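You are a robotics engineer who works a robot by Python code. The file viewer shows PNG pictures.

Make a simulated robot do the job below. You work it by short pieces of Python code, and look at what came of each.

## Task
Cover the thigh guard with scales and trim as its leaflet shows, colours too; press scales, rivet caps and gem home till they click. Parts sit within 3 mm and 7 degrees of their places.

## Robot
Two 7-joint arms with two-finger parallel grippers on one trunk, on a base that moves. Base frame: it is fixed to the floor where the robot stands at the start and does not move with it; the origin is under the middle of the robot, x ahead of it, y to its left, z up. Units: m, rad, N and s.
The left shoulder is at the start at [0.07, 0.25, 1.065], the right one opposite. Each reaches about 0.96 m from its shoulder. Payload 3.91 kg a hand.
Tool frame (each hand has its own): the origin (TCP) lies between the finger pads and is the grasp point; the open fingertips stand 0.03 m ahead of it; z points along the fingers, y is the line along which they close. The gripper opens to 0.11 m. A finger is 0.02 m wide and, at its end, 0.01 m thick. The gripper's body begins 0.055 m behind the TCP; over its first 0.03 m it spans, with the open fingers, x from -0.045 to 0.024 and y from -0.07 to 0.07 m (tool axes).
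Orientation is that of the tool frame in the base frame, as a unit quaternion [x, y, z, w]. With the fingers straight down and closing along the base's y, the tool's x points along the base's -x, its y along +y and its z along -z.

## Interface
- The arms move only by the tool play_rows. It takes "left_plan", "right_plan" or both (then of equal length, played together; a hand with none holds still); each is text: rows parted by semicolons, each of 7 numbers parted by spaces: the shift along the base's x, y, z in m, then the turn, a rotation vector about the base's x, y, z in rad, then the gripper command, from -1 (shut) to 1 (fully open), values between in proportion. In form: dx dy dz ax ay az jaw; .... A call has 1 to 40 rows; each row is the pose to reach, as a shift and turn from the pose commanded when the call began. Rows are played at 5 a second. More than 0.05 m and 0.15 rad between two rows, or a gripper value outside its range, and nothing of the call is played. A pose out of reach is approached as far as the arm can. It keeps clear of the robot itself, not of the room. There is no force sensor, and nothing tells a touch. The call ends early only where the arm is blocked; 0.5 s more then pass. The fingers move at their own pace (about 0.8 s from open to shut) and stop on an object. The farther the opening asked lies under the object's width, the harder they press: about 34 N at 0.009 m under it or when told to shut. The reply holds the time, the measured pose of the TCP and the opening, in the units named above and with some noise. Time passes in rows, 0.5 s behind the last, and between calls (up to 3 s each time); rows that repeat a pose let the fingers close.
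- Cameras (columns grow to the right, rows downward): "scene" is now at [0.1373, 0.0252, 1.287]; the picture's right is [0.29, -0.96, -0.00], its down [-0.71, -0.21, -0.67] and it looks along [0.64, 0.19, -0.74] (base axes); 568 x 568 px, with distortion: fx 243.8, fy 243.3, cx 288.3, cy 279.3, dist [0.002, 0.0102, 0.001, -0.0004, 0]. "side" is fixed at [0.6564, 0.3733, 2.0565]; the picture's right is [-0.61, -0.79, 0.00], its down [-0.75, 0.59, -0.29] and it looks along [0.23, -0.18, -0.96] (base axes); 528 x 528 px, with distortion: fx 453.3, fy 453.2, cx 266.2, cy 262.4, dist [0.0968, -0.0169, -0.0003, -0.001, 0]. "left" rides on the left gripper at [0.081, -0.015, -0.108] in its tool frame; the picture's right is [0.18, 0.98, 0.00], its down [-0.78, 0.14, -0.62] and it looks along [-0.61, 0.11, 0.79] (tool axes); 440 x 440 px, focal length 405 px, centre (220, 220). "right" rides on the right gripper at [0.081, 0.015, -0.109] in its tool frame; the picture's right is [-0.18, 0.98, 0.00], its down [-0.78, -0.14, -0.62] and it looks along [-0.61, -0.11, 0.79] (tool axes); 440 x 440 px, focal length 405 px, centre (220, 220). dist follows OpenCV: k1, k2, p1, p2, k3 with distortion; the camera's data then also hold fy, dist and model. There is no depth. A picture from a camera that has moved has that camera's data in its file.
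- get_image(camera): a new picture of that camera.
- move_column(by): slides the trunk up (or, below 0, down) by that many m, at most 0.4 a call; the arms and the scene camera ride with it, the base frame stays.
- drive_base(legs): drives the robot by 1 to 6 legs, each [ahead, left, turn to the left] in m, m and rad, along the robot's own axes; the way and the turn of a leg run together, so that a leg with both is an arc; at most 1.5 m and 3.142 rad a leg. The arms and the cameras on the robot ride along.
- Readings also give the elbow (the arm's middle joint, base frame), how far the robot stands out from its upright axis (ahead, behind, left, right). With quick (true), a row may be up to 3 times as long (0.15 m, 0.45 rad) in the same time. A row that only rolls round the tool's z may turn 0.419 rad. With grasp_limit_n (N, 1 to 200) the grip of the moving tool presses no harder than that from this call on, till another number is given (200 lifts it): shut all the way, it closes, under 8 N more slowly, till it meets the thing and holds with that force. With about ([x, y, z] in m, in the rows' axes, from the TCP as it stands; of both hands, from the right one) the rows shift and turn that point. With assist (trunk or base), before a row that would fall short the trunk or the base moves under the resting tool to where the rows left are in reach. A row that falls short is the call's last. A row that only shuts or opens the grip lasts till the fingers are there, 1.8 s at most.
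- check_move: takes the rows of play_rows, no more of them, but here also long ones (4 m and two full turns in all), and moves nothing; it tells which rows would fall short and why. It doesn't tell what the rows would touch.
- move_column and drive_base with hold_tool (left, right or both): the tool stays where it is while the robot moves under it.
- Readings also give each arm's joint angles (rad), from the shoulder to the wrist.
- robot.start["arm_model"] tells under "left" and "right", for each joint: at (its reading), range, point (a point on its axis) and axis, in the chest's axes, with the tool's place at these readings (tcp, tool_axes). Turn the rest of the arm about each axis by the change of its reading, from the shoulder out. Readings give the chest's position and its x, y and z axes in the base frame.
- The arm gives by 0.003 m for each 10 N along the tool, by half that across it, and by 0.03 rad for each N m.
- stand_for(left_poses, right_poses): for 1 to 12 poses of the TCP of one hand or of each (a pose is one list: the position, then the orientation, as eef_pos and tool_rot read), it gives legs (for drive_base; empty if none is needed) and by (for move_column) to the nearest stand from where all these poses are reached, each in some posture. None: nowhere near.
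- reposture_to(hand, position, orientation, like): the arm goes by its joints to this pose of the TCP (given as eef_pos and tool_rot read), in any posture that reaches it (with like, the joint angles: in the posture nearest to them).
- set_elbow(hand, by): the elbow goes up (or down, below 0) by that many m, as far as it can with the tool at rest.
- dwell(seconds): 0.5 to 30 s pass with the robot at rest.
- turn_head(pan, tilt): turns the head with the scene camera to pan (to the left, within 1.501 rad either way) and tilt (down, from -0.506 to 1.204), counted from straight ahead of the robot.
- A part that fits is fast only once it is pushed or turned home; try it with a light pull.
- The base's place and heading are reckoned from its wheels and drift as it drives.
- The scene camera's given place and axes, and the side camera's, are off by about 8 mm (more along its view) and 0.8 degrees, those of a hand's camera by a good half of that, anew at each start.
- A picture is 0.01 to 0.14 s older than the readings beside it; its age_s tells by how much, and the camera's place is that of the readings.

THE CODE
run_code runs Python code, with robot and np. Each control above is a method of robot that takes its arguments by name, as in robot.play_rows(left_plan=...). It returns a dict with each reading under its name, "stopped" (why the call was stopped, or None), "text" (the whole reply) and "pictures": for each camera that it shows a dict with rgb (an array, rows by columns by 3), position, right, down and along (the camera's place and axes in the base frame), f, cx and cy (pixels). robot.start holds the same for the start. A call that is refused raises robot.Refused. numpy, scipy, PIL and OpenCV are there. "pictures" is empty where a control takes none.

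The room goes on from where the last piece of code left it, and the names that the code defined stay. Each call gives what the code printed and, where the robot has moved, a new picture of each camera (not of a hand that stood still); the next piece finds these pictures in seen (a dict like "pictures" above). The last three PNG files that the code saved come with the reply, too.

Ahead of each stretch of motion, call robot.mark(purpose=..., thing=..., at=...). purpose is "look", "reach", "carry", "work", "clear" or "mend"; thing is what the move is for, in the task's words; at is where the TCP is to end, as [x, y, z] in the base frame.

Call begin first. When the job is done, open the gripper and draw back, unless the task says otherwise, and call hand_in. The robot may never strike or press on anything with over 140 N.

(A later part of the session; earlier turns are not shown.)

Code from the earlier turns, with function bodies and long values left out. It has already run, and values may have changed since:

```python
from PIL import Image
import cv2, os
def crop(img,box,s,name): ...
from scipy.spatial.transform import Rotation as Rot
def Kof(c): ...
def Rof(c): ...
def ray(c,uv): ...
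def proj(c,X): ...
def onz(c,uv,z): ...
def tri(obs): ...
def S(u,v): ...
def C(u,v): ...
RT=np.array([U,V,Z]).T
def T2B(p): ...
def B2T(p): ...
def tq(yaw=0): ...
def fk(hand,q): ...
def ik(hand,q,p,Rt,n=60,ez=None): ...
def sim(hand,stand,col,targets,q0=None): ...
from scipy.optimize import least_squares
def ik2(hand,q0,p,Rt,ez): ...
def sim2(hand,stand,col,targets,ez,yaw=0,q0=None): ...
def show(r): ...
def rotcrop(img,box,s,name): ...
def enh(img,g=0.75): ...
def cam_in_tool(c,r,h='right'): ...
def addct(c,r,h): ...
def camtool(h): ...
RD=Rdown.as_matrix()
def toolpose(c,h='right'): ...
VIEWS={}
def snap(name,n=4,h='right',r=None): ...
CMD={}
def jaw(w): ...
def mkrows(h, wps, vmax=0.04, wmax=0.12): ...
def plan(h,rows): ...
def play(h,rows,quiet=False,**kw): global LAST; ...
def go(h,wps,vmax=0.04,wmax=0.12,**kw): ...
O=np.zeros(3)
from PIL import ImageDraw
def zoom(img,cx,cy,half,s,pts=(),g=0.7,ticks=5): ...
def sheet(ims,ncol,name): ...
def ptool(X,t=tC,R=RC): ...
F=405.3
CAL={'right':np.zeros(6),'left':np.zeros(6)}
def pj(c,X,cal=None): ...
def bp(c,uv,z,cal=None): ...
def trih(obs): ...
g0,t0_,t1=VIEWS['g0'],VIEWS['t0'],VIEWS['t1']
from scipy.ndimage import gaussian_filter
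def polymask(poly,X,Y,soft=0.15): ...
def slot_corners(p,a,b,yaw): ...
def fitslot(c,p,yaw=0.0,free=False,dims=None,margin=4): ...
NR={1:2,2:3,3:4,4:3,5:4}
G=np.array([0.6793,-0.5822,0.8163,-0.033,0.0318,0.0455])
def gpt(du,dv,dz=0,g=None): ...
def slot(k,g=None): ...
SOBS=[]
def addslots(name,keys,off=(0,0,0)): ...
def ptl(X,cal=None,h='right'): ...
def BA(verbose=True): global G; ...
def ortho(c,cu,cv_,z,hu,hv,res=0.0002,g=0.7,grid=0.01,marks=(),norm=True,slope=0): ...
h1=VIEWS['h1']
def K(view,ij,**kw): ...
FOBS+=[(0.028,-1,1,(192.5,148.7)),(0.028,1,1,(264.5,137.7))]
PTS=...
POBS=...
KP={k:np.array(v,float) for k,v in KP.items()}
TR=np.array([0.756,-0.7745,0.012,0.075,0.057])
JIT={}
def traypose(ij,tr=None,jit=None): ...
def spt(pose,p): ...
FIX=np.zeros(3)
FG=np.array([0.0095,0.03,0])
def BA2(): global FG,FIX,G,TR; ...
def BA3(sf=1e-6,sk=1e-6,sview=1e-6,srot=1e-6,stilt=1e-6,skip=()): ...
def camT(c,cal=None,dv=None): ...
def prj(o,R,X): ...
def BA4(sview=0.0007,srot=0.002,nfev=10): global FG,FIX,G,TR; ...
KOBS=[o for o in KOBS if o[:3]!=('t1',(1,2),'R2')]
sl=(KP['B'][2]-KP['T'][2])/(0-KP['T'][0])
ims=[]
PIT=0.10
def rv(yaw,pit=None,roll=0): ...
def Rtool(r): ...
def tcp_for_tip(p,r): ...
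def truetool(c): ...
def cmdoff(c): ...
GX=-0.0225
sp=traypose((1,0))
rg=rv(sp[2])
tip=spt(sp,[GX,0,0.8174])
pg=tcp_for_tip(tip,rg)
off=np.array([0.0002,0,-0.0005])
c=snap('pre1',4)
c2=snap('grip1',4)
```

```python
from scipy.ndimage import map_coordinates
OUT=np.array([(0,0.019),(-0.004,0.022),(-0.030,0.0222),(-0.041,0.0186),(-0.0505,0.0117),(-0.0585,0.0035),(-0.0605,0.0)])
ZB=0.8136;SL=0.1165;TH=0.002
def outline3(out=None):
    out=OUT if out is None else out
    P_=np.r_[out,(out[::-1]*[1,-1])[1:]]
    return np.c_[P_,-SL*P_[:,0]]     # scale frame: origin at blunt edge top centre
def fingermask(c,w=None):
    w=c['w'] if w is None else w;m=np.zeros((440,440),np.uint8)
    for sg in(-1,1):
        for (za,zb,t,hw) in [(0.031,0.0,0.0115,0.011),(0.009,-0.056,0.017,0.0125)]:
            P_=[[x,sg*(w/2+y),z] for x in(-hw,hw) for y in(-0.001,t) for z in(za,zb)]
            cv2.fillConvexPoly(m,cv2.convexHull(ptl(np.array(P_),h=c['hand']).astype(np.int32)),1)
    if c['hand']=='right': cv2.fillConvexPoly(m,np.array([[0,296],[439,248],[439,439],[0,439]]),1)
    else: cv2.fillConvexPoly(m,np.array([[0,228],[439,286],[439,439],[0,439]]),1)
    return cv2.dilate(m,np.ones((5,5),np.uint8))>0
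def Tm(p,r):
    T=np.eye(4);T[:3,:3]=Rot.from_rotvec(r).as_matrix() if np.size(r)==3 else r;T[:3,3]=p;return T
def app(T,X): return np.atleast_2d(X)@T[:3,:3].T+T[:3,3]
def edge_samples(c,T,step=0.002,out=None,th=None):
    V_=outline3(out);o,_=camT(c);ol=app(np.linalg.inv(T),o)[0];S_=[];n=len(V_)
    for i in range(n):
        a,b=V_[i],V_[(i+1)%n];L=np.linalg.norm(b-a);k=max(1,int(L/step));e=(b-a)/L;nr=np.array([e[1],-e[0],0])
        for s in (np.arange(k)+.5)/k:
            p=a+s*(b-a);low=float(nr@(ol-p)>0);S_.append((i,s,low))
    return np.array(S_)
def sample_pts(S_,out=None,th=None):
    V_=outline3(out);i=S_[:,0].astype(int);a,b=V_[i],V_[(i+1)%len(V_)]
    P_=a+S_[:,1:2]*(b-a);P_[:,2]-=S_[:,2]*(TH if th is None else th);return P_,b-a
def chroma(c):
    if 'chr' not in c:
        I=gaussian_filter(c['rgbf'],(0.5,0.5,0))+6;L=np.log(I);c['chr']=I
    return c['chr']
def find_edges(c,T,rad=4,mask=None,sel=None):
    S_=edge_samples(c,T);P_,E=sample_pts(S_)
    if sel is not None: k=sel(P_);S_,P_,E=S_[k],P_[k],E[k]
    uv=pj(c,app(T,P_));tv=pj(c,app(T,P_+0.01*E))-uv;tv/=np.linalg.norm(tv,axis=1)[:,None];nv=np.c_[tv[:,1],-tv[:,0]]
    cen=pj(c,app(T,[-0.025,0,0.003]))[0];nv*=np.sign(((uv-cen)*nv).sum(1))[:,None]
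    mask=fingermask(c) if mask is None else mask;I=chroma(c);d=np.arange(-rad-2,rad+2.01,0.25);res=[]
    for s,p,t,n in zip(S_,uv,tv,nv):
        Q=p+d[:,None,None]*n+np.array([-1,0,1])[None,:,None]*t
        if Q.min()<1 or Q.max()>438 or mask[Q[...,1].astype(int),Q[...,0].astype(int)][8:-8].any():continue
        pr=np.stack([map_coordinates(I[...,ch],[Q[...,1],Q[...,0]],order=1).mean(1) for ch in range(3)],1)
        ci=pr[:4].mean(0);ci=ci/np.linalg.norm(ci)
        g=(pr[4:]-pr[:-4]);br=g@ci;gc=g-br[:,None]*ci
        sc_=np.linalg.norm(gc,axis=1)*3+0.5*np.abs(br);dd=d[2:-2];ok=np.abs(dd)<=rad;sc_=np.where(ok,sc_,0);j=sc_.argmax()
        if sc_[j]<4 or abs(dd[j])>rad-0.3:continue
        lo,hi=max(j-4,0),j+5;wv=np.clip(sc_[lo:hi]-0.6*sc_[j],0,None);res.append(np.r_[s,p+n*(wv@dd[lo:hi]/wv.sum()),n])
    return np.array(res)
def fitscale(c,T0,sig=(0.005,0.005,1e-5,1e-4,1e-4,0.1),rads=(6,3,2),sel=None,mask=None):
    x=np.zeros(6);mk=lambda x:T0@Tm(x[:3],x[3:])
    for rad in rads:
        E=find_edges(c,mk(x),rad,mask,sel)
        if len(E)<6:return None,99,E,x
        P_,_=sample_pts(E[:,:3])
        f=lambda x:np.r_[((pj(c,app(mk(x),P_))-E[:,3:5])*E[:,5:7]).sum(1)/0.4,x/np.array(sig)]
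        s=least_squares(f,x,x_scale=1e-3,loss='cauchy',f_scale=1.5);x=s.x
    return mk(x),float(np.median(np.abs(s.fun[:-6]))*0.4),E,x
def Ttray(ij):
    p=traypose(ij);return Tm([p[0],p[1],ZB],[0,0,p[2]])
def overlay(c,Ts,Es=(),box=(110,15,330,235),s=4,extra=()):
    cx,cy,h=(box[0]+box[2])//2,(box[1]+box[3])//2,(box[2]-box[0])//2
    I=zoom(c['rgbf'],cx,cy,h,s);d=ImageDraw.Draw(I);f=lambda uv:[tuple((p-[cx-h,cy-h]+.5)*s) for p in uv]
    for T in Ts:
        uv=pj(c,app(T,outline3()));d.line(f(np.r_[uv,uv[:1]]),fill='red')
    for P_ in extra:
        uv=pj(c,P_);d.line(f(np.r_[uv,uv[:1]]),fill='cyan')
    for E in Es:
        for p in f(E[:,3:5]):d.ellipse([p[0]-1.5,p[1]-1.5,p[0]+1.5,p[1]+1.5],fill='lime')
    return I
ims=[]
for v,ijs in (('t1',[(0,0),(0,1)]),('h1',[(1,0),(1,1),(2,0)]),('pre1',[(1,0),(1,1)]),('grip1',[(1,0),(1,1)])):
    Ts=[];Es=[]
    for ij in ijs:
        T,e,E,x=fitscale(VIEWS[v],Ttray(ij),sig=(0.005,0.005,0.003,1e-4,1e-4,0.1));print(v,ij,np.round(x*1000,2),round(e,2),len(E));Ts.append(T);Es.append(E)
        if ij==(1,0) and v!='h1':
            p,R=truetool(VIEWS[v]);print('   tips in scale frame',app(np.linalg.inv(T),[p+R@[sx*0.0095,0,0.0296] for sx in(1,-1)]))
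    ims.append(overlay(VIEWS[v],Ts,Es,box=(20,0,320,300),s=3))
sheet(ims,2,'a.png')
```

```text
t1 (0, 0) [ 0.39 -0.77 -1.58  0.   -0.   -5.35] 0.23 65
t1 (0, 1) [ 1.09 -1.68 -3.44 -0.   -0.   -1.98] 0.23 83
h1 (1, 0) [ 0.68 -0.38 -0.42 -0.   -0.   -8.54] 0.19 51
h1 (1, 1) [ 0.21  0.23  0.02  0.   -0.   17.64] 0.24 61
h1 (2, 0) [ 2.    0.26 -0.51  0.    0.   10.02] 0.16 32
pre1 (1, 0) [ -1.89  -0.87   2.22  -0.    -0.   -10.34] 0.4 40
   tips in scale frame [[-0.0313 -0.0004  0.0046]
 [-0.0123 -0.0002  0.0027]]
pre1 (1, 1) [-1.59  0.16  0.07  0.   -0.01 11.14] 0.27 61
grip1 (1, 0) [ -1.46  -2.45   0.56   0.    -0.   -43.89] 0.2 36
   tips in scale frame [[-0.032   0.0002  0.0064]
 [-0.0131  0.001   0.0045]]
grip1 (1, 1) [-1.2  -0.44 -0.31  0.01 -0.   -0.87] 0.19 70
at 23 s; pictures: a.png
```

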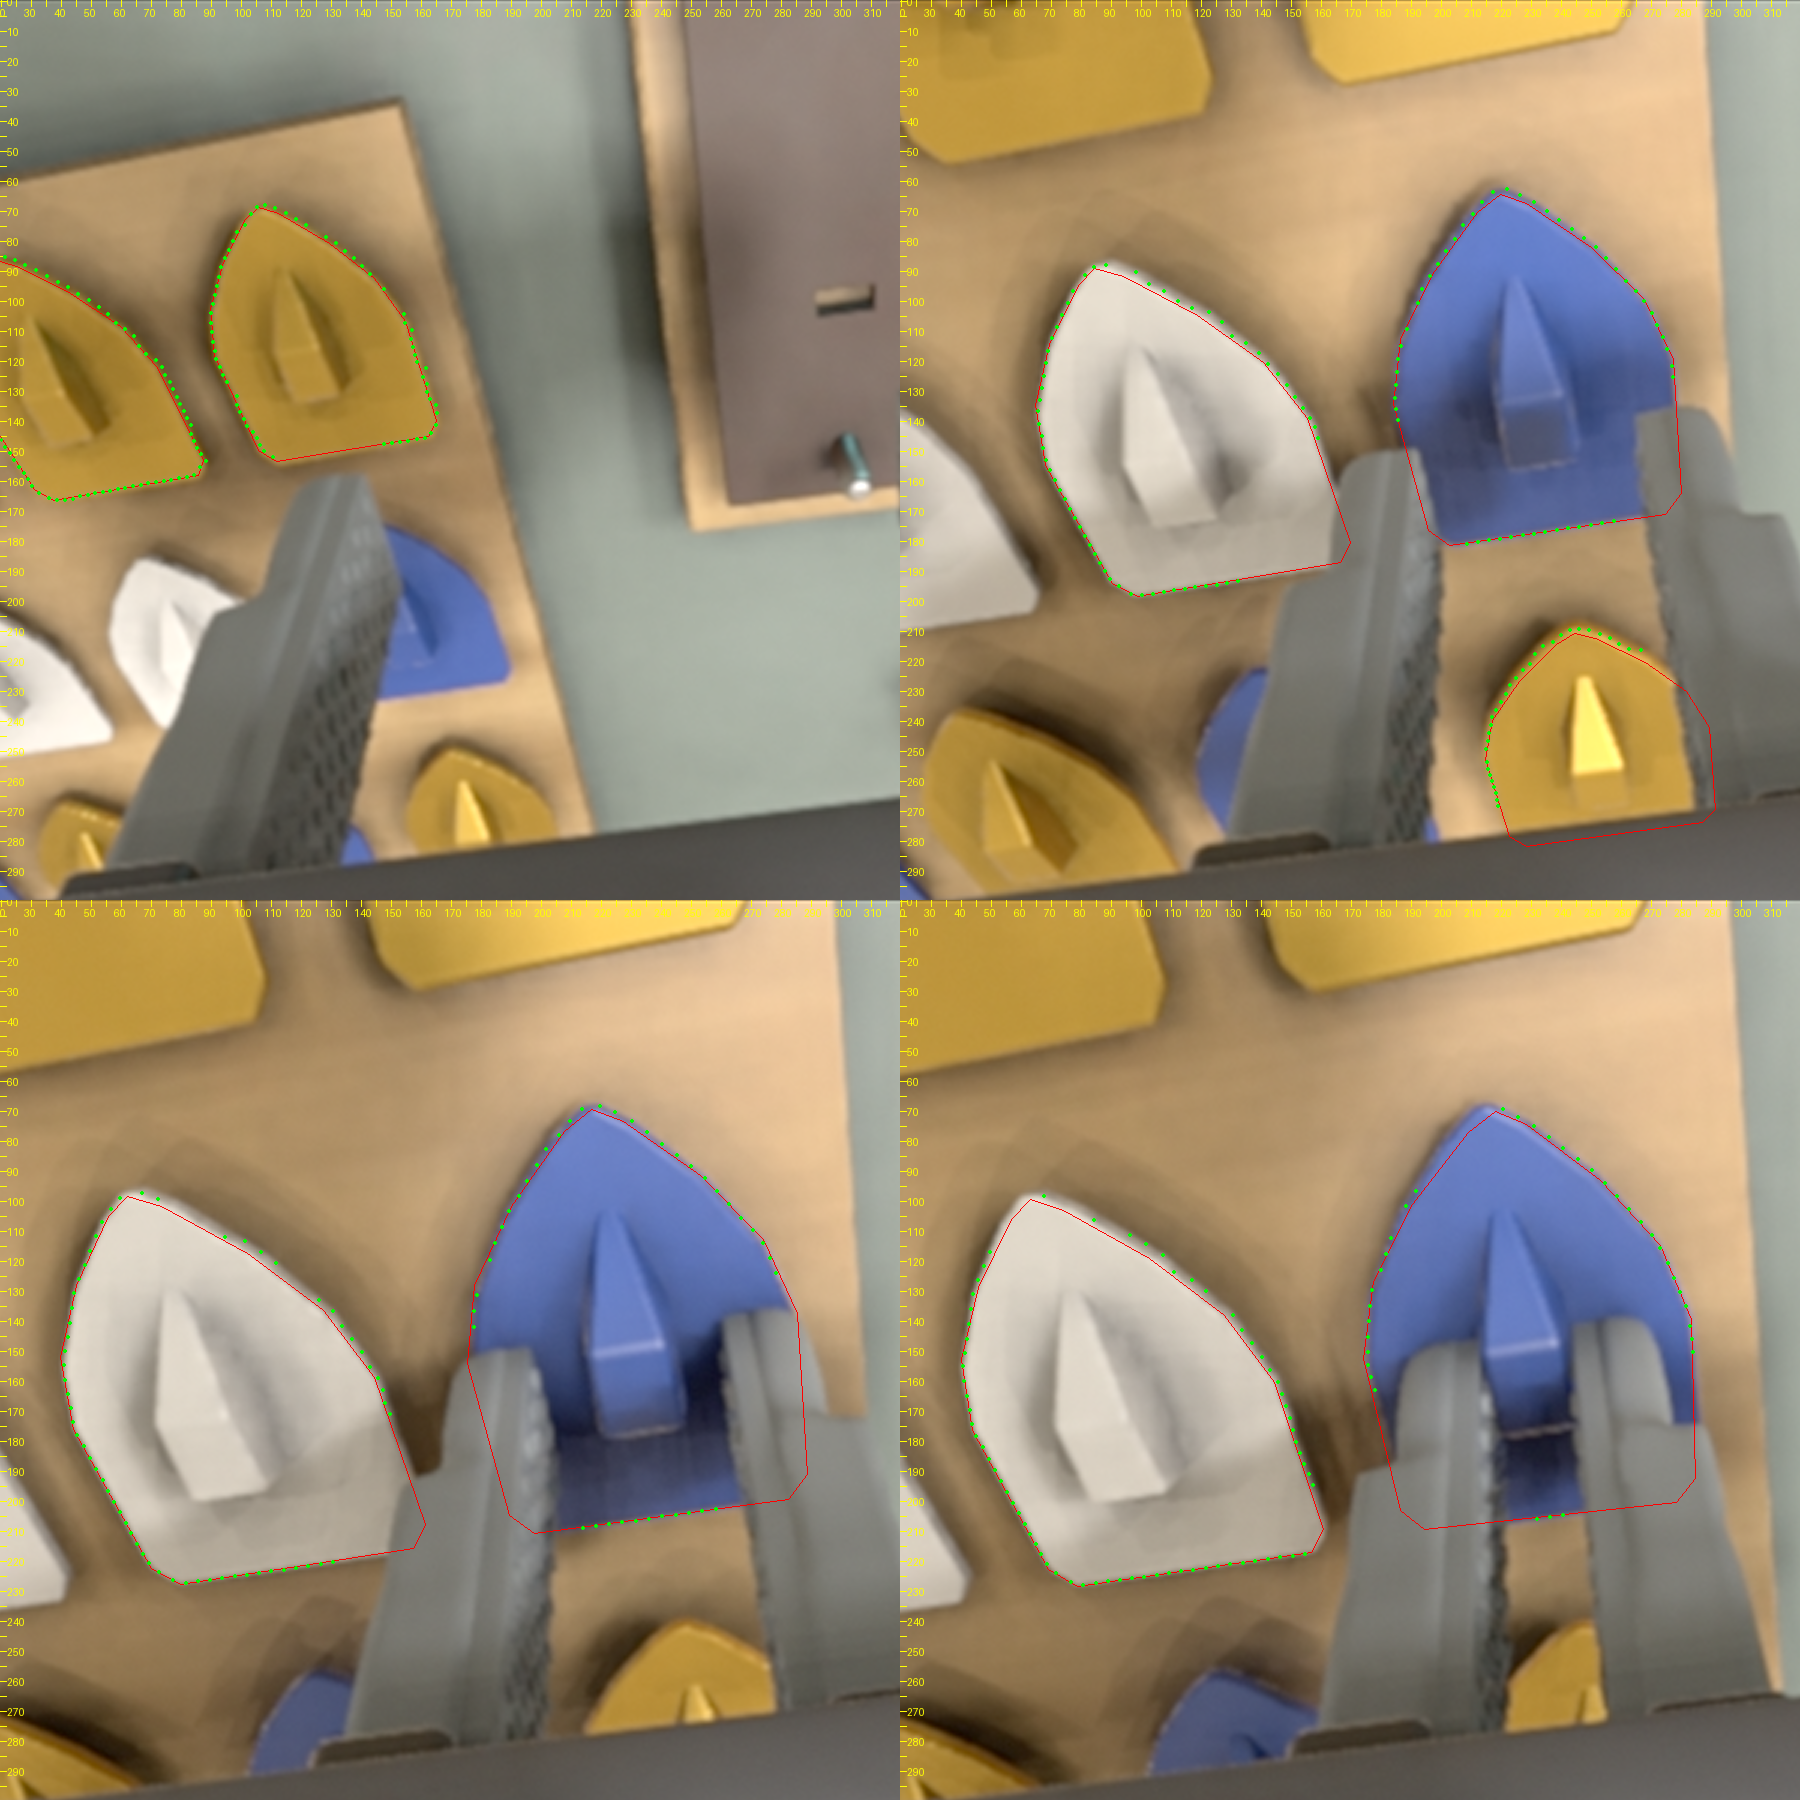

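```python
def find_edges(c,T,rad=4,mask=None,sel=None):
    S_=edge_samples(c,T,0.0015);P_,E=sample_pts(S_)
    if sel is not None: k=sel(P_);S_,P_,E=S_[k],P_[k],E[k]
    uv=pj(c,app(T,P_));tv=pj(c,app(T,P_+0.01*E))-uv;tv/=np.linalg.norm(tv,axis=1)[:,None];nv=np.c_[tv[:,1],-tv[:,0]]
    cen=pj(c,app(T,[-0.025,0,0.003]))[0];nv*=np.sign(((uv-cen)*nv).sum(1))[:,None]
    mask=fingermask(c) if mask is None else mask;I=chroma(c);d=np.arange(-rad-3,rad+3.01,0.25);res=[]
    for s,p,t,n in zip(S_,uv,tv,nv):
        Q=p+d[:,None,None]*n+np.array([-1,0,1])[None,:,None]*t
        if Q.min()<1 or Q.max()>438 or mask[Q[...,1].astype(int),Q[...,0].astype(int)][10:-10].any():continue
        pr=np.stack([map_coordinates(I[...,ch],[Q[...,1],Q[...,0]],order=1).mean(1) for ch in range(3)],1)
        co=pr[-4:].mean(0);co=co/np.linalg.norm(co);ci=pr[:4].mean(0);w=ci-(ci@co)*co;nw=np.linalg.norm(w)
        if nw<5:continue
        sg=pr@w/nw/nw;g=sg[:-6]-sg[6:];dd=d[3:-3];j=g.argmax()
        if abs(dd[j])>rad or g[j]<0.2:continue
        lo,hi=max(j-8,0),j+9;wv=np.clip(g[lo:hi]-0.4*g[j],0,None);res.append(np.r_[s,p+n*(wv@dd[lo:hi]/wv.sum()),n])
    return np.array(res)
inst=[('t1',(0,0)),('t1',(0,1)),('h1',(1,0)),('h1',(1,1)),('pre1',(1,0)),('pre1',(1,1)),('grip1',(1,0)),('grip1',(1,1))]
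for it in range(2):
    fits=[fitscale(VIEWS[v],Ttray(ij),sig=(0.005,0.005,0.0005,1e-4,1e-4,0.02),rads=(6,4,3)) for v,ij in inst]
    o0=OUT.copy()
    def f(x):
        out=o0+x[:14].reshape(-1,2);th=TH+x[14];rs=[]
        for k,((v,ij),(T,e,E,_)) in enumerate(zip(inst,fits)):
            y=x[15+4*k:19+4*k];P_,_=sample_pts(E[:,:3],out,th)
            rs.append(((pj(VIEWS[v],app(T@Tm(y[:3],[0,0,y[3]]),P_))-E[:,3:5])*E[:,5:7]).sum(1)/0.4);rs.append(y/[0.003,0.003,0.0005,0.02])
        return np.r_[np.concatenate(rs),x[:15]/0.001,x[0]*1e5,x[13]*1e5]
    s=least_squares(f,np.zeros(15+4*len(inst)),x_scale=1e-3,loss='soft_l1');OUT=o0+s.x[:14].reshape(-1,2);TH+=s.x[14];print(np.round(OUT*1000,2).tolist(),TH)
ims=[]
for v,ij in inst:
    T,e,E,x=fitscale(VIEWS[v],Ttray(ij),sig=(0.005,0.005,0.001,1e-4,1e-4,0.02),rads=(6,4,3));print(v,ij,np.round(x*1000,2),round(e,2),len(E))
    if ij==(1,0) and v!='h1':
        p,R=truetool(VIEWS[v]);print('   tips in scale frame',app(np.linalg.inv(T),[p+R@[sx*0.0095,0,0.0296] for sx in(1,-1)]).tolist());ims.append(overlay(VIEWS[v],[T],[E],box=(150,55,310,215),s=5))
sheet(ims,2,'a.png')
```

```text
[[-0.0, 18.8], [-3.96, 21.94], [-30.16, 22.09], [-40.18, 18.77], [-50.06, 12.37], [-58.7, 4.09], [-61.16, -0.0]] 0.0017920302042488672
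[[-0.0, 18.74], [-3.86, 21.96], [-30.03, 22.12], [-39.57, 19.11], [-49.94, 12.52], [-58.65, 4.24], [-61.23, -0.0]] 0.0016323477398994884
t1 (0, 0) [ 2.08 -1.3  -4.53  0.   -0.   -2.83] 0.29 98
t1 (0, 1) [ 1.16 -1.28 -3.01 -0.01  0.    1.11] 0.2 114
h1 (1, 0) [ 1.25 -0.08 -0.79  0.    0.01  1.22] 0.15 72
h1 (1, 1) [0.34 0.03 0.09 0.   0.   5.72] 0.11 86
pre1 (1, 0) [-1.22 -0.36  1.62 -0.   -0.    2.83] 0.08 58
   tips in scale frame [[-0.031930858265324935, -0.00052915069169579, 0.005161640621341057], [-0.01302225647389521, -0.0005932774662559259, 0.0033013540708557443]]
pre1 (1, 1) [-1.48 -0.03  0.09  0.   -0.    1.65] 0.12 92
grip1 (1, 0) [-1.48 -0.78  0.62  0.   -0.    8.58] 0.12 59
   tips in scale frame [[-0.031905964115343854, 0.0001872141113703485, 0.00629321738021682], [-0.012999527876000783, 2.3711496109801722e-05, 0.00441706823303778]]
grip1 (1, 1) [-1.39 -0.19  0.04  0.01 -0.    1.48] 0.14 105
at 23 s; pictures: a.png
```

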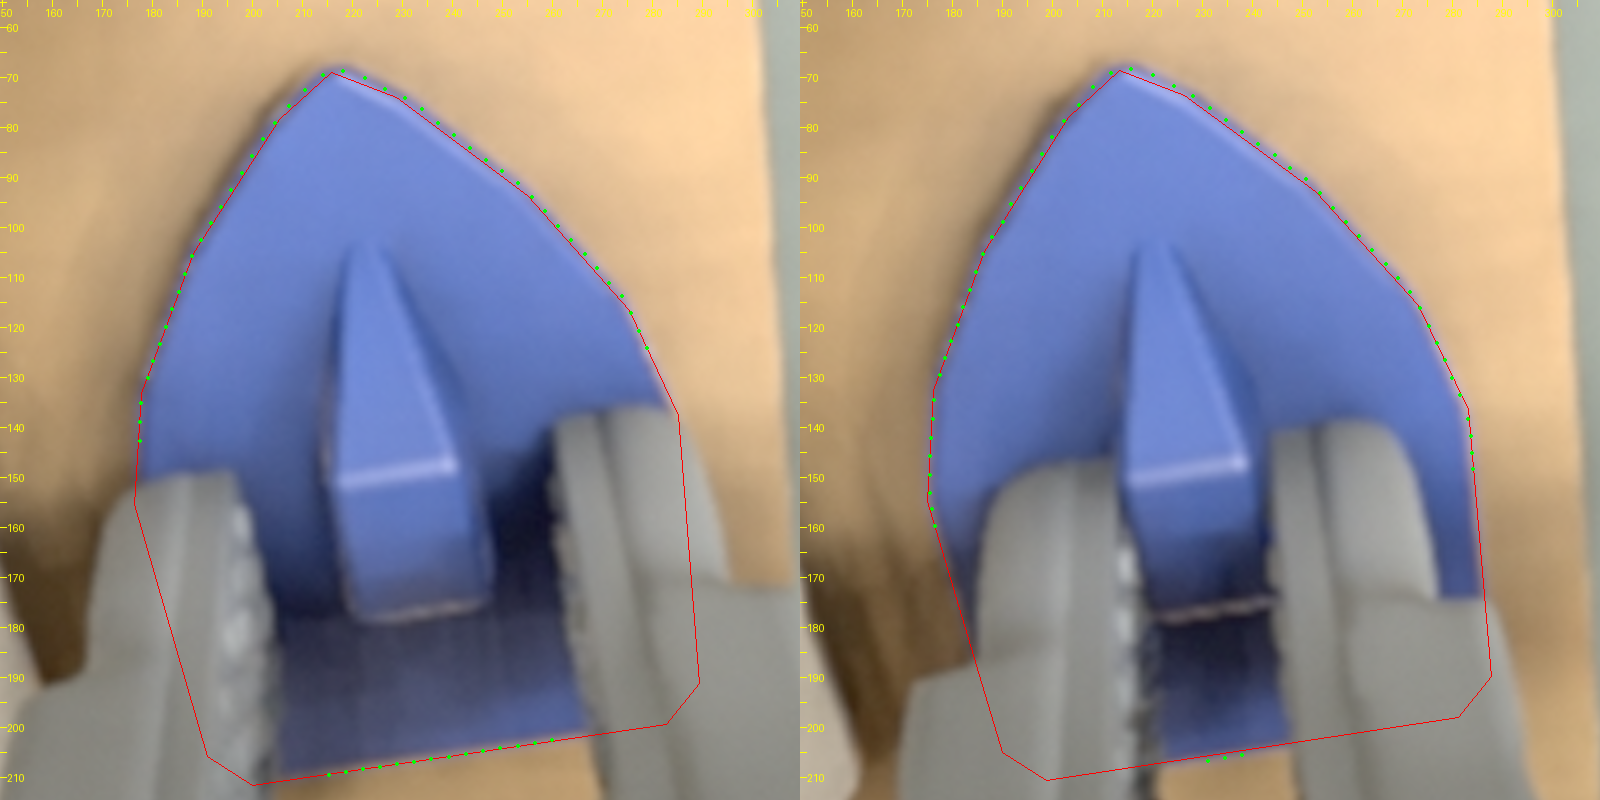

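```python
def inhand(c,T):
    p,R=truetool(c);return np.linalg.inv(Tm(p,R))@T
g1=VIEWS['grip1'];T,e,E,x=fitscale(g1,Ttray((1,0)),sig=(0.005,0.005,0.001,1e-4,1e-4,0.02),rads=(6,4,3));TH1=inhand(g1,T);print(TH1)
robot.mark(purpose='carry',thing='blue scale',at=list(T2B([0.595,-0.607,0.86])))
p0=CMD['right'][0]
r=go('right',[(p0+[0,0,0.007],rg,-1),(p0+[0,0,0.02],rg,-1),((0.787,-0.725,0.885),rv(0.0),-1,2)])
c=snap('c1',6)
p,R=truetool(c);T,e,E,x=fitscale(c,Tm(p,R)@TH1,sig=(0.003,0.003,0.0003,0.01,0.01,0.02),rads=(6,4,3));print(np.round(x*1000,2),e,len(E))
sheet([overlay(c,[T],[E],box=(100,30,320,250),s=4),ortho(c,0.82,-0.78,0.81,0.044,0.044,0.0001,grid=0.005)],2,'a.png')
```

```text
[[-0.9951  0.0086  0.0987 -0.0229]
 [ 0.0084  1.     -0.0027  0.0001]
 [-0.0988 -0.0019 -0.9951  0.0327]
 [ 0.      0.      0.      1.    ]]
t 23.8 stopped None T [ 0.7859 -0.7265  0.8865] w 0.0108 elbow [ 0.452 -0.848  1.085] q [ 0.2   1.15 -0.32  1.78  1.18 -1.66  0.39] chest z 1.2487
c1 tool [ 0.7867 -0.7268  0.8872] rot [-0.0037  0.0969  0.0005] cmd-meas [ 0.302   1.8296 -2.1979] [ 0.0037  0.0031 -0.0005]
[  0.13  -0.06   0.33   0.47 -11.01  -2.15] 0.14163511269369838 59
at 24 s; pictures: scene, right, side, a.png
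```

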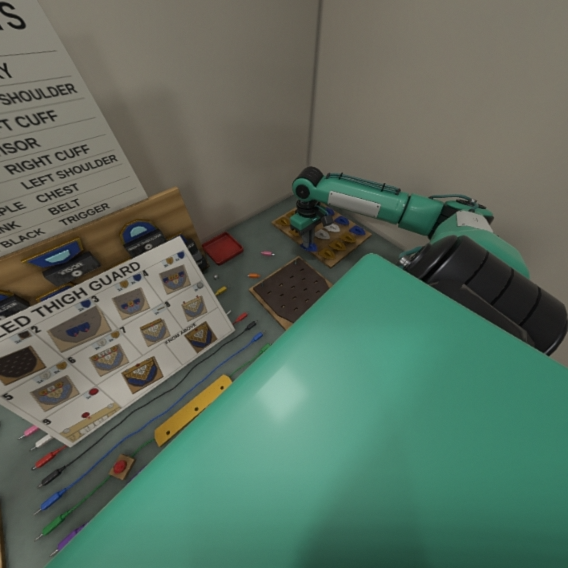

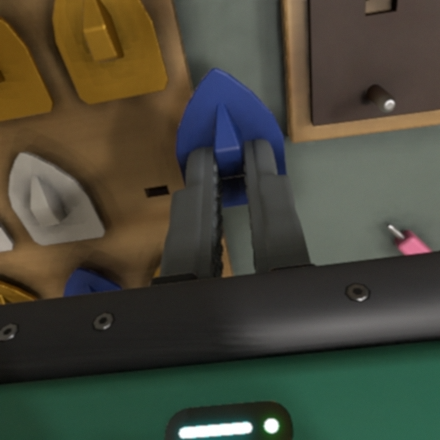

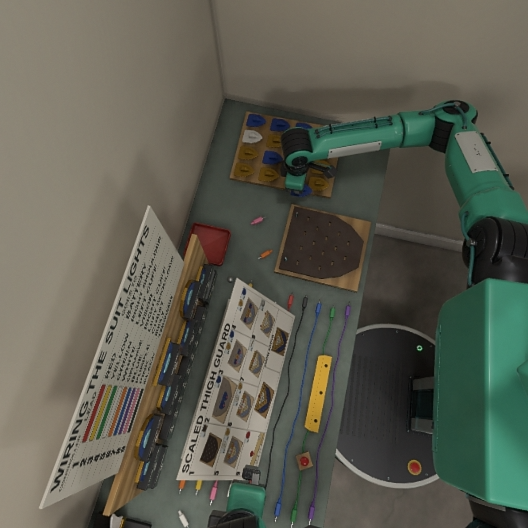

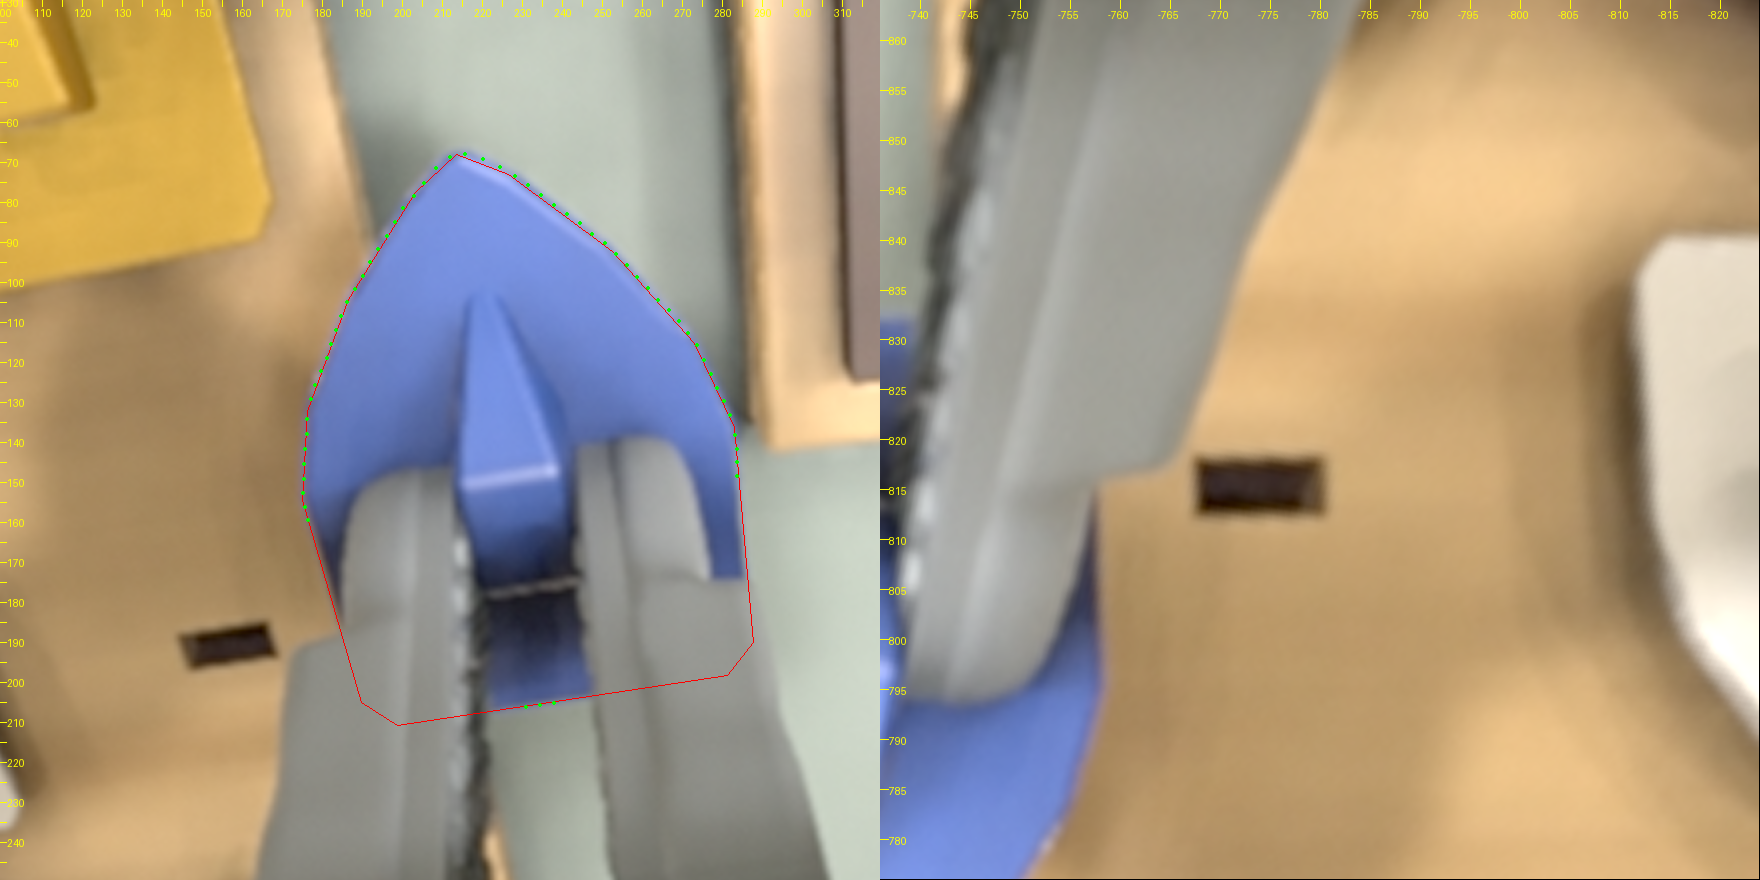

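```python
c1=VIEWS['c1']
sheet([zoom(c1['rgbf'],315,125,30,10),zoom(c1['rgbf'],380,100,30,10),zoom(g0['rgbf'],145,228,30,10),zoom(t1['rgbf'],277,160,36,8),zoom(g1['rgbf'],420,75,30,10),zoom(g0['rgbf'],355,200,30,10)],3,'a.png')
```

```text
at 24 s; pictures: a.png
```

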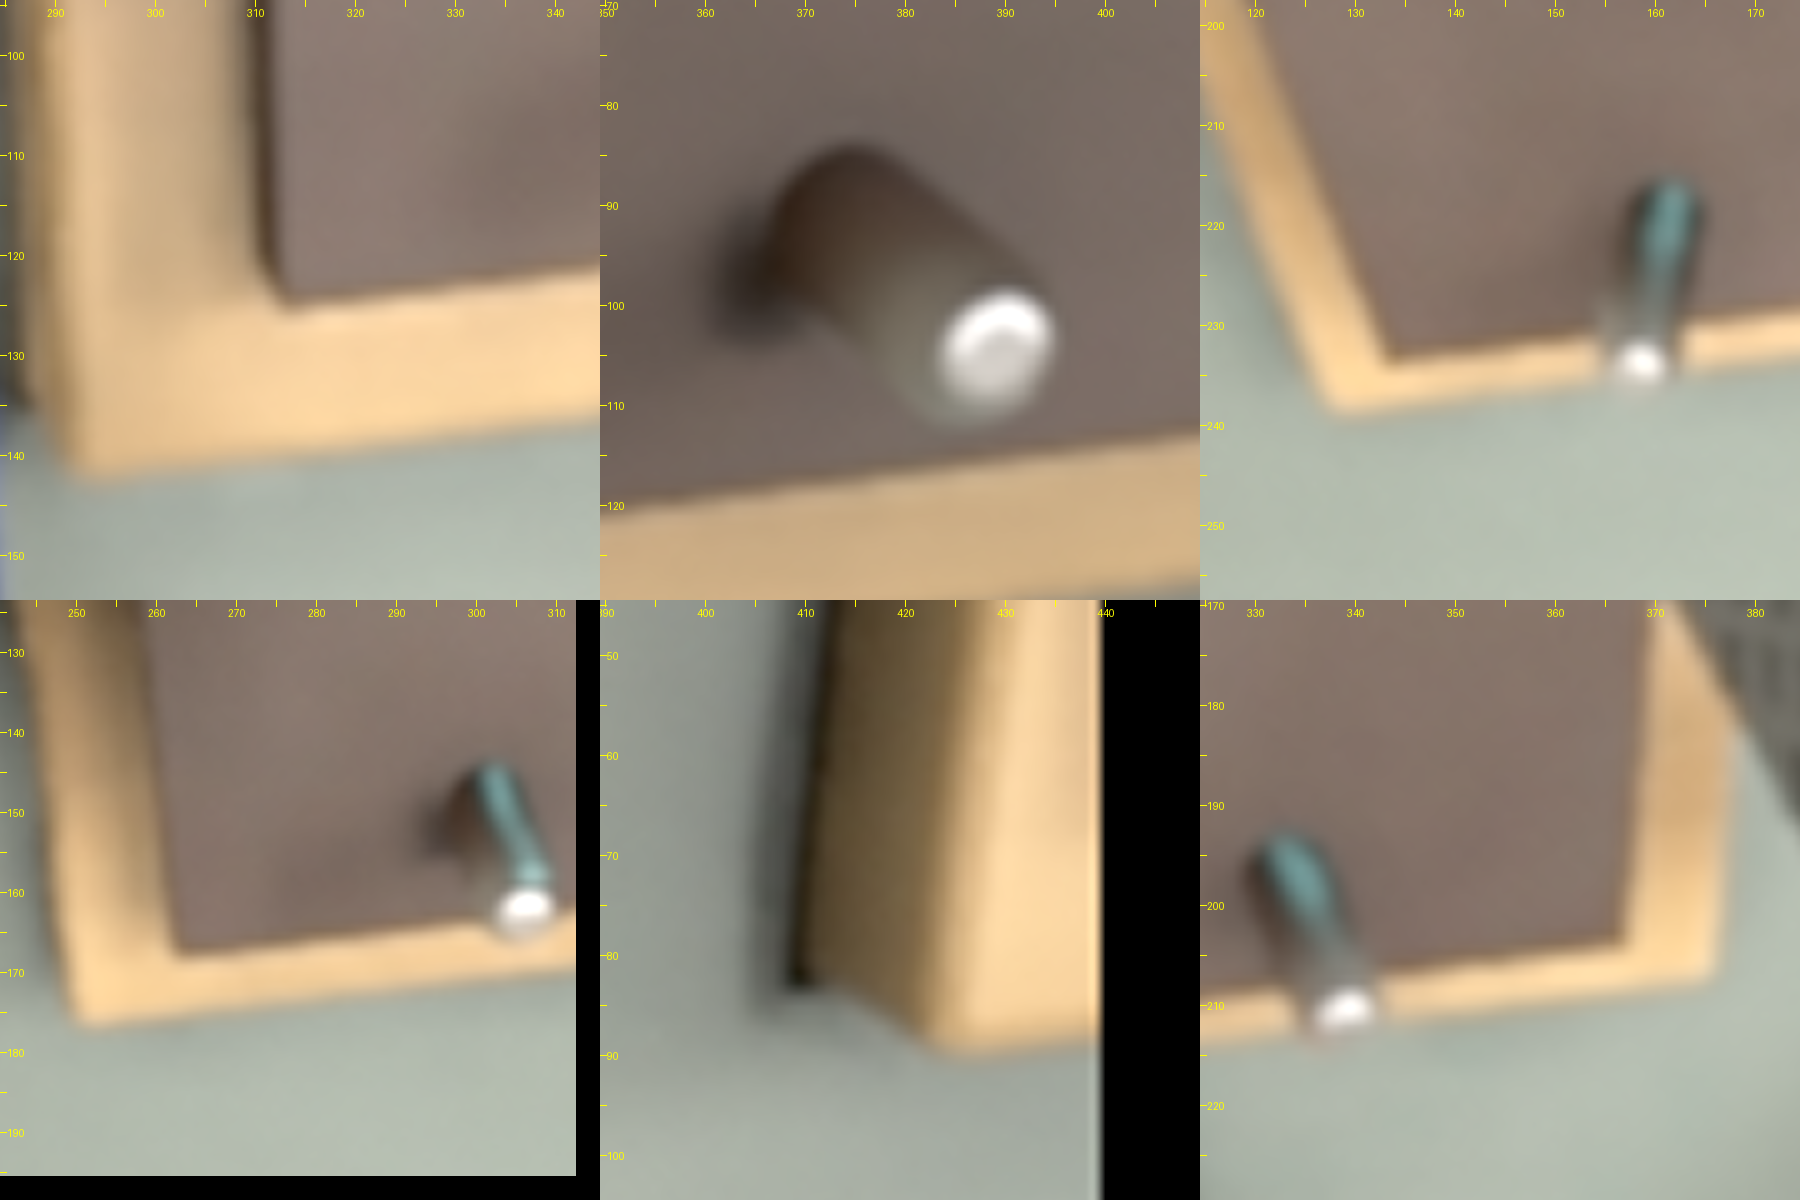

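```python
r=go('right',[((0.625,-0.655,0.888),rv(-0.03),-1,5)])
c=snap('c2',6)
I=Image.fromarray(c['rgb']).resize((1320,1320),Image.BICUBIC).crop((0,0,1320,930));d=ImageDraw.Draw(I)
ALLS=[(i,j) for i in NR for j in range(NR[i])]
for k in ALLS:
    uv=(pj(c,slot_corners(slot(k),0.0124,0.0054,G[3]))+.5)*3;d.polygon([tuple(p) for p in uv],outline='cyan')
I.save('a.png')
```

```text
t 25.3 stopped None T [ 0.6238 -0.6539  0.8896] w 0.0108 elbow [ 0.441 -0.884  1.296] q [-0.37  1.73 -0.3   2.3   1.29 -1.03  0.9 ] chest z 1.247
c2 tool [ 0.6225 -0.6553  0.8892] rot [ 0.0059  0.0986 -0.0306] cmd-meas [ 2.4834  0.3165 -1.1866] [-0.0044  0.0014  0.0006]
at 25 s; pictures: scene, right, side, a.png
```

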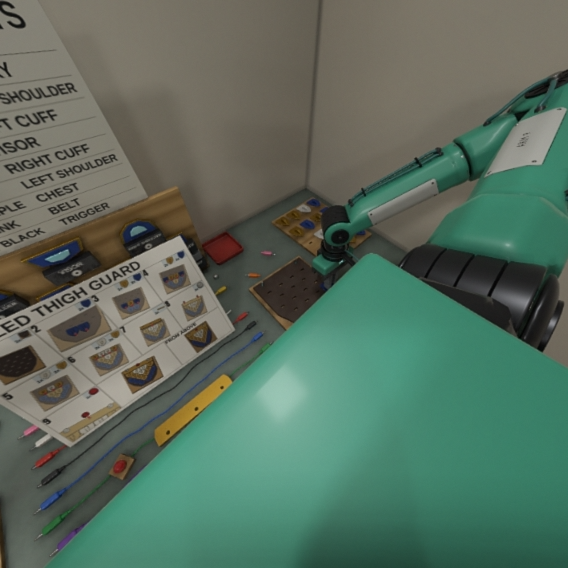

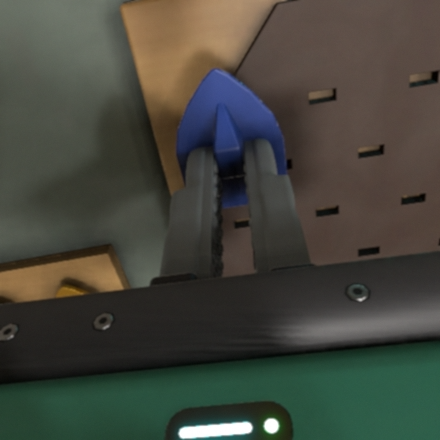

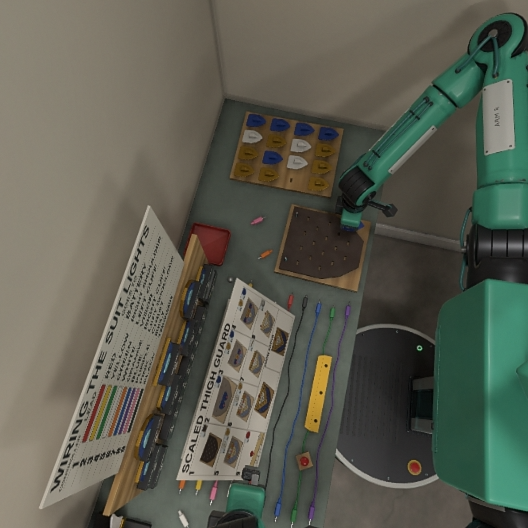

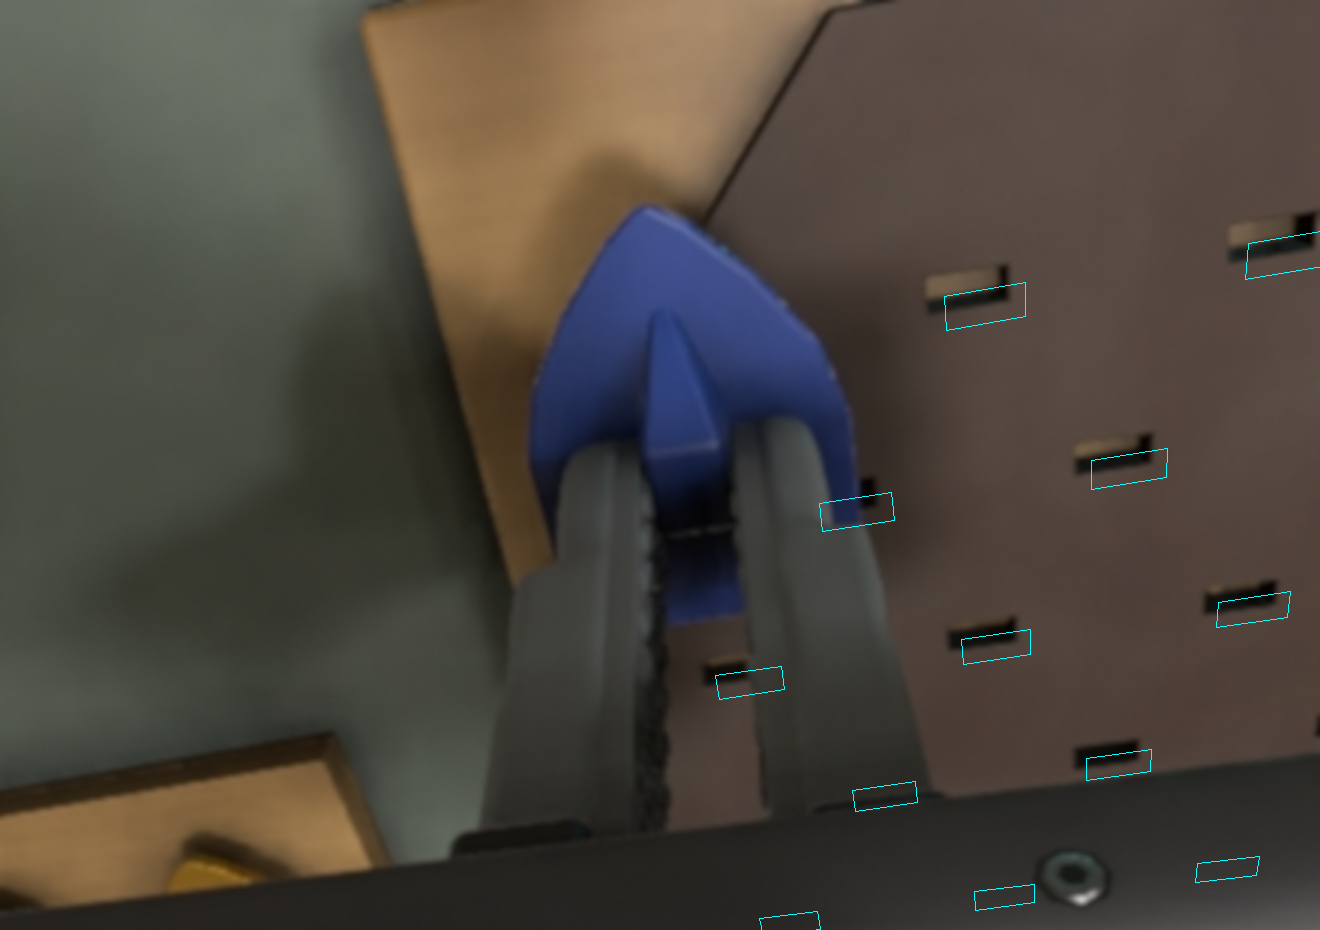

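```python
c2=VIEWS['c2']
addslots('c2',[(1,0),(1,1),(2,1),(3,1),(3,2),(4,1)],off=np.array([-0.002,-0.003,0]))
POBS+=[('c1','boardBR',(292,142.5)),('c1','leathBR',(312.7,125.6)),('c1','postR',(389,104.5)),('t1','leathBR',(262,168.5)),('t1','boardBR',(250.5,176.7)),('grip1','boardBR',(425.5,90)),('c2','trayFL',(108.3,253))]
POBS=[o if o[:2]!=('g0','postR') else ('g0','postR',(158.6,233.9)) for o in POBS]
POBS=[o if o[:2]!=('g0','leathBR') else ('g0','leathBR',(133.3,234.2)) for o in POBS]
FOBS+=[(0.0108,-1,1,(212.5,146)),(0.0108,1,1,(244,140.7)),(0.0244,-1,1,(196.5,148.3)),(0.0244,1,1,(260,137.8))]
EOBS=[]
def addedges(v,ij,sig=(0.005,0.005,0.0005,1e-4,1e-4,0.02)):
    T,e,E,x=fitscale(VIEWS[v],Ttray(ij),sig=sig,rads=(6,4,3));print(v,ij,np.round(x*1000,2),round(e,2),len(E));EOBS.append((v,ij,E))
for v,ij in [('h1',(1,0)),('h1',(1,1)),('pre1',(1,0)),('pre1',(1,1)),('grip1',(1,1)),('c1',(1,1))]: addedges(v,ij)
def BA5(sview=0.001,srot=0.002,nfev=12):
    global G,TR,FIX,FG,ZB
    ijs=sorted(set(o[1] for o in KOBS+EOBS));kn=list(KP);pn=list(PTS);vn=sorted(set(o[0] for o in SOBS+KOBS+POBS+EOBS))
    x0=np.r_[CAL['right'],G,FIX,FG,TR,np.ravel([KP[k] for k in kn]),np.ravel([JIT.get(i,np.zeros(3)) for i in ijs]),np.ravel([PTS[k] for k in pn]),np.ravel([VIEWS[n].get('dv',np.zeros(6)) for n in vn])]
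    a_=23+3*len(kn);b_=a_+3*len(ijs);c_=b_+3*len(pn);TC=camtool('right');EP=[sample_pts(E[:,:3])[0] for _,_,E in EOBS]
    def unpack(x): return x[:6],x[6:12],x[12:15],x[15:18],x[18:23],dict(zip(kn,x[23:a_].reshape(-1,3))),dict(zip(ijs,x[a_:b_].reshape(-1,3))),dict(zip(pn,x[b_:c_].reshape(-1,3))),dict(zip(vn,x[c_:].reshape(-1,6)))
    def res(x,parts=False):
        cal,g,fx,fg,tr,kp,jit,pts,dv=unpack(x)
        for n in('g0','t0'):VIEWS[n]['fix']=fx
        cams={n:camT(VIEWS[n],cal,dv[n]) for n in vn}
        a=np.array([prj(*cams[n],slot(k,g))[0]-uv for n,k,uv in SOBS])
        t,R=TC;t2,R2_=t+R@cal[3:6],R@Rot.from_rotvec(cal[:3]).as_matrix()
        b=np.array([prj(t2,R2_,[sx*fg[0],sy*(w/2+fg[2]),fg[1]])[0]-uv for w,sy,sx,uv in FOBS])
        k=np.array([prj(*cams[n],spt(traypose(ij,tr,jit),kp[kk]*[1,s,1]))[0]-uv for n,ij,kk,s,uv in KOBS])
        p=np.array([prj(*cams[n],pts[kk])[0]-uv for n,kk,uv in POBS])
        e=[]
        for (n,ij,E),P_ in zip(EOBS,EP):
            q=traypose(ij,tr,jit);e.append(((prj(*cams[n],app(Tm([q[0],q[1],kp['B'][2]],[0,0,q[2]]),P_))-E[:,3:5])*E[:,5:7]).sum(1))
        e=np.concatenate(e)
        if parts:return a,b,k,p,e
        return np.r_[a.ravel()/0.2,b.ravel()/0.6,k.ravel()/0.6,p.ravel()/0.4,e/1.0,(pts['leathBR'][2]-g[2])/0.0003,cal[:3]/0.008,cal[3:]/0.004,fx/[0.003,0.003,0.01],(fg-[0.009,0.03,0])/[0.002,0.001,0.0005],(np.array([jit[i] for i in ijs])/[0.0004,0.0004,0.01]).ravel(),kp['B'][0]*1e5,kp['T'][1]*1e4,kp['R3'][1]*1e4,(x[c_:].reshape(-1,6)/([sview]*3+[srot]*3)).ravel()]
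    s=least_squares(res,x0,x_scale=1e-3,loss='soft_l1',f_scale=2,max_nfev=nfev);x=s.x;R_=res(x,True)
    cal,G,FIX,FG,TR,kp,jit,pts,dv=unpack(x);CAL['right']=cal.copy();KP.update(kp);JIT.update(jit);PTS.update(pts);ZB=kp['B'][2]
    for n in vn:VIEWS[n]['dv']=dv[n].copy()
    sdv=np.sqrt(np.diag(np.linalg.inv(s.jac.T@s.jac)))
    print('cost %.1f'%s.cost,'rms',[round(float(q.std()),2) for q in R_],'\ncal',cal,'G',G,'\nfix',FIX,'finger',FG,'TR',TR,'\nsd',np.round(sdv[:23]*1000,2))
    for n in vn:print(n,np.round(dv[n]*1000,1))
    print({k:np.round(v,4).tolist() for k,v in kp.items()},{k:np.round(v,4).tolist() for k,v in pts.items()})
    return R_
R_=BA5(0.0012,0.003,20);print(np.round(R_[1],1).tolist());print(np.round(R_[3],1).tolist())
```

```text
c2 (1, 0) [-3.24 -2.47  0.  ] 2.66
c2 (1, 1) [-3.17 -2.66  0.  ] 2.57
c2 (2, 1) [-3.28 -2.52  0.  ] 1.75
c2 (3, 1) [-3.45 -2.46  0.  ] 1.79
c2 (3, 2) [-3.23 -2.42  0.  ] 2.58
c2 (4, 1) [-3.52 -2.34  0.  ] 7.69
h1 (1, 0) [ 1.23 -0.06 -0.74  0.    0.01  1.77] 0.16 72
h1 (1, 1) [0.33 0.04 0.1  0.   0.   5.81] 0.11 87
pre1 (1, 0) [-1.21 -0.35  1.61 -0.   -0.    2.9 ] 0.08 58
pre1 (1, 1) [-1.48 -0.03  0.09  0.   -0.    1.6 ] 0.12 92
grip1 (1, 1) [-1.39 -0.19  0.04  0.01 -0.    1.47] 0.14 105
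c1 (1, 1) [-0.02 -1.51 -0.37  0.01 -0.    3.74] 0.25 114
cost 124.7 rms [0.09, 0.57, 0.56, 0.22, 0.4] 
cal [-0.0061  0.0077 -0.0045 -0.0063  0.0016 -0.0064] G [ 0.677  -0.5863  0.8201 -0.0251  0.0321  0.0462] 
fix [-0.0004  0.      0.0007] finger [0.0097 0.0302 0.0006] TR [ 0.7602 -0.7742  0.0163  0.0766  0.0583] 
sd [2.45 2.31 1.82 0.4  0.73 1.   0.76 0.73 1.38 2.76 0.11 0.16 1.15 1.13 2.87 0.12 0.98 0.14 0.73 0.64 3.45 0.26 0.26]
c1 [-0.3  0.4 -0.9 -0.6 -0.2  1.3]
c2 [ 0.6  1.4  0.2  3.3 -0.4 -0.9]
g0 [-0.8  0.6  0.6 -0.   1.1 -1.1]
grip1 [ 0.8 -0.4 -1.  -2.7 -1.5  1.3]
h1 [-1.4 -1.3  0.2  5.1 -0.5  0.5]
pre1 [ 1.4  0.2  0.1 -4.2  3.7  0.7]
t0 [ 0.7 -0.6  0.8 -0.4 -1.9  0.9]
t1 [-1.  -0.3  0.   2.  -1.4 -1.8]
{'B': [-0.0, 0.019, 0.8141], 'C': [-0.0042, 0.022, 0.8143], 'T': [-0.0606, 0.0, 0.8206], 'R1': [-0.02, 0.0051, 0.8258], 'R2': [-0.033, 0.0046, 0.8291], 'R3': [-0.0472, -0.0, 0.8186], 'R0': [-0.0189, 0.0057, 0.8168]} {'boardBR': [0.7975, -0.6967, 0.8113], 'leathBR': [0.7866, -0.6872, 0.82], 'postR': [0.7746, -0.6587, 0.8401], 'trayFL': [0.6873, -0.7435, 0.8101]}
[[-0.6, -0.2], [0.5, 0.3], [-0.0, -0.3], [-0.8, -1.7], [-0.1, -0.1], [-0.0, -0.5], [0.3, 0.2], [0.7, 1.4], [-0.4, 0.3], [0.3, -0.1], [0.7, -0.3], [-0.9, 0.3], [0.0, -0.0], [0.2, 0.5]]
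[[-0.3, -0.1], [0.5, 0.0], [0.3, 0.1], [-0.2, -0.1], [-0.1, 0.4], [-0.0, -0.1], [0.2, 0.1], [-0.1, 0.1], [-0.5, -0.0], [0.1, 0.2], [-0.0, 0.1], [-0.0, 0.0], [-0.0, -0.2], [0.4, -0.0], [-0.1, -0.2], [-0.2, -0.1], [0.2, -0.2]]
at 25 s; pictures: none, as the robot has not moved
```

```python
q,uv,e,d=fitslot(c1,[0.8153,-0.774,0.810],yaw=0.014,free=True);print('tray slot',q,e,d)
print('in scale frame',app(np.linalg.inv(Ttray((1,0))),q))
def locate(c,keys,prior=(0.002,0.002,0.001,0.002,0.002,0.002),verbose=True):
    c['dv']=c.get('dv',np.zeros(6));obs=[]
    for it in range(2):
        obs=[]
        for k in keys:
            q,uv,e,_=fitslot(c,slot(k),yaw=G[3],margin=4 if it else 6);obs.append((k,uv,e,q-slot(k)))
        f=lambda x:np.r_[np.ravel([prj(*camT(c,None,x),slot(k))[0]-uv for k,uv,e,_ in obs])/0.2,x/np.array(prior)]
        s=least_squares(f,c['dv'],x_scale=1e-3,loss='soft_l1');c['dv']=s.x
    if verbose:print('dv',np.round(s.x*1000,2),'res px',np.round(s.fun[:-6]*0.2,2),'fit',[round(o[2],1) for o in obs])
    return obs
def visible(c,keys,Theld=None,m=3):
    mask=fingermask(c).astype(np.uint8)
    if Theld is not None:
        p,R=truetool(c);cv2.fillConvexPoly(mask,cv2.convexHull(pj(c,app(Tm(p,R)@Theld,outline3())).astype(np.int32)),1)
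    mask=cv2.dilate(mask,np.ones((2*m+1,2*m+1),np.uint8));out=[]
    for k in keys:
        uv=pj(c,np.r_[slot_corners(slot(k),0.0124,0.0054,G[3]),[slot(k)]])
        if uv.min()>2 and uv.max()<437 and not mask[uv[:,1].astype(int),uv[:,0].astype(int)].any():out.append(k)
    return out
TABX=float(app(np.linalg.inv(Ttray((1,0))),q)[0][0])
def Tguard(k,dz=0):
    p=slot(k);return Tm([p[0],p[1],G[2]+(ZB-0.810)+dz],[0,0,G[3]])@Tm([-TABX,0,0],O)
for v in ('grip1','c1','c2'):
    c=VIEWS[v];p,R=truetool(c);T,e,E,x=fitscale(c,Tm(p,R)@TH1,sig=(0.003,0.003,0.0003,0.003,0.003,0.02),rads=(6,4,3));print(v,np.round(x*1000,2),round(e,2),len(E),app(inhand(c,T),[TABX,0,-0.006]))
```

```text
tray slot [ 0.8148 -0.7735  0.81  ] 3.272782033708188 [13.1028  5.6979  7.5766  0.8198]
in scale frame [[-0.022  -0.0001 -0.0041]]
grip1 [-0.3   0.09  0.45 -0.02 -3.48  4.69] 0.09 60 [[-0.0012 -0.0001  0.0405]]
c1 [-0.43  0.03  0.58 -0.13 -1.66  1.04] 0.13 60 [[-0.0011 -0.0001  0.0404]]
c2 [-0.48 -0.14  1.09 -0.39 -2.53 -7.59] 0.17 60 [[-0.001  -0.0001  0.0399]]
at 25 s; pictures: none, as the robot has not moved
```

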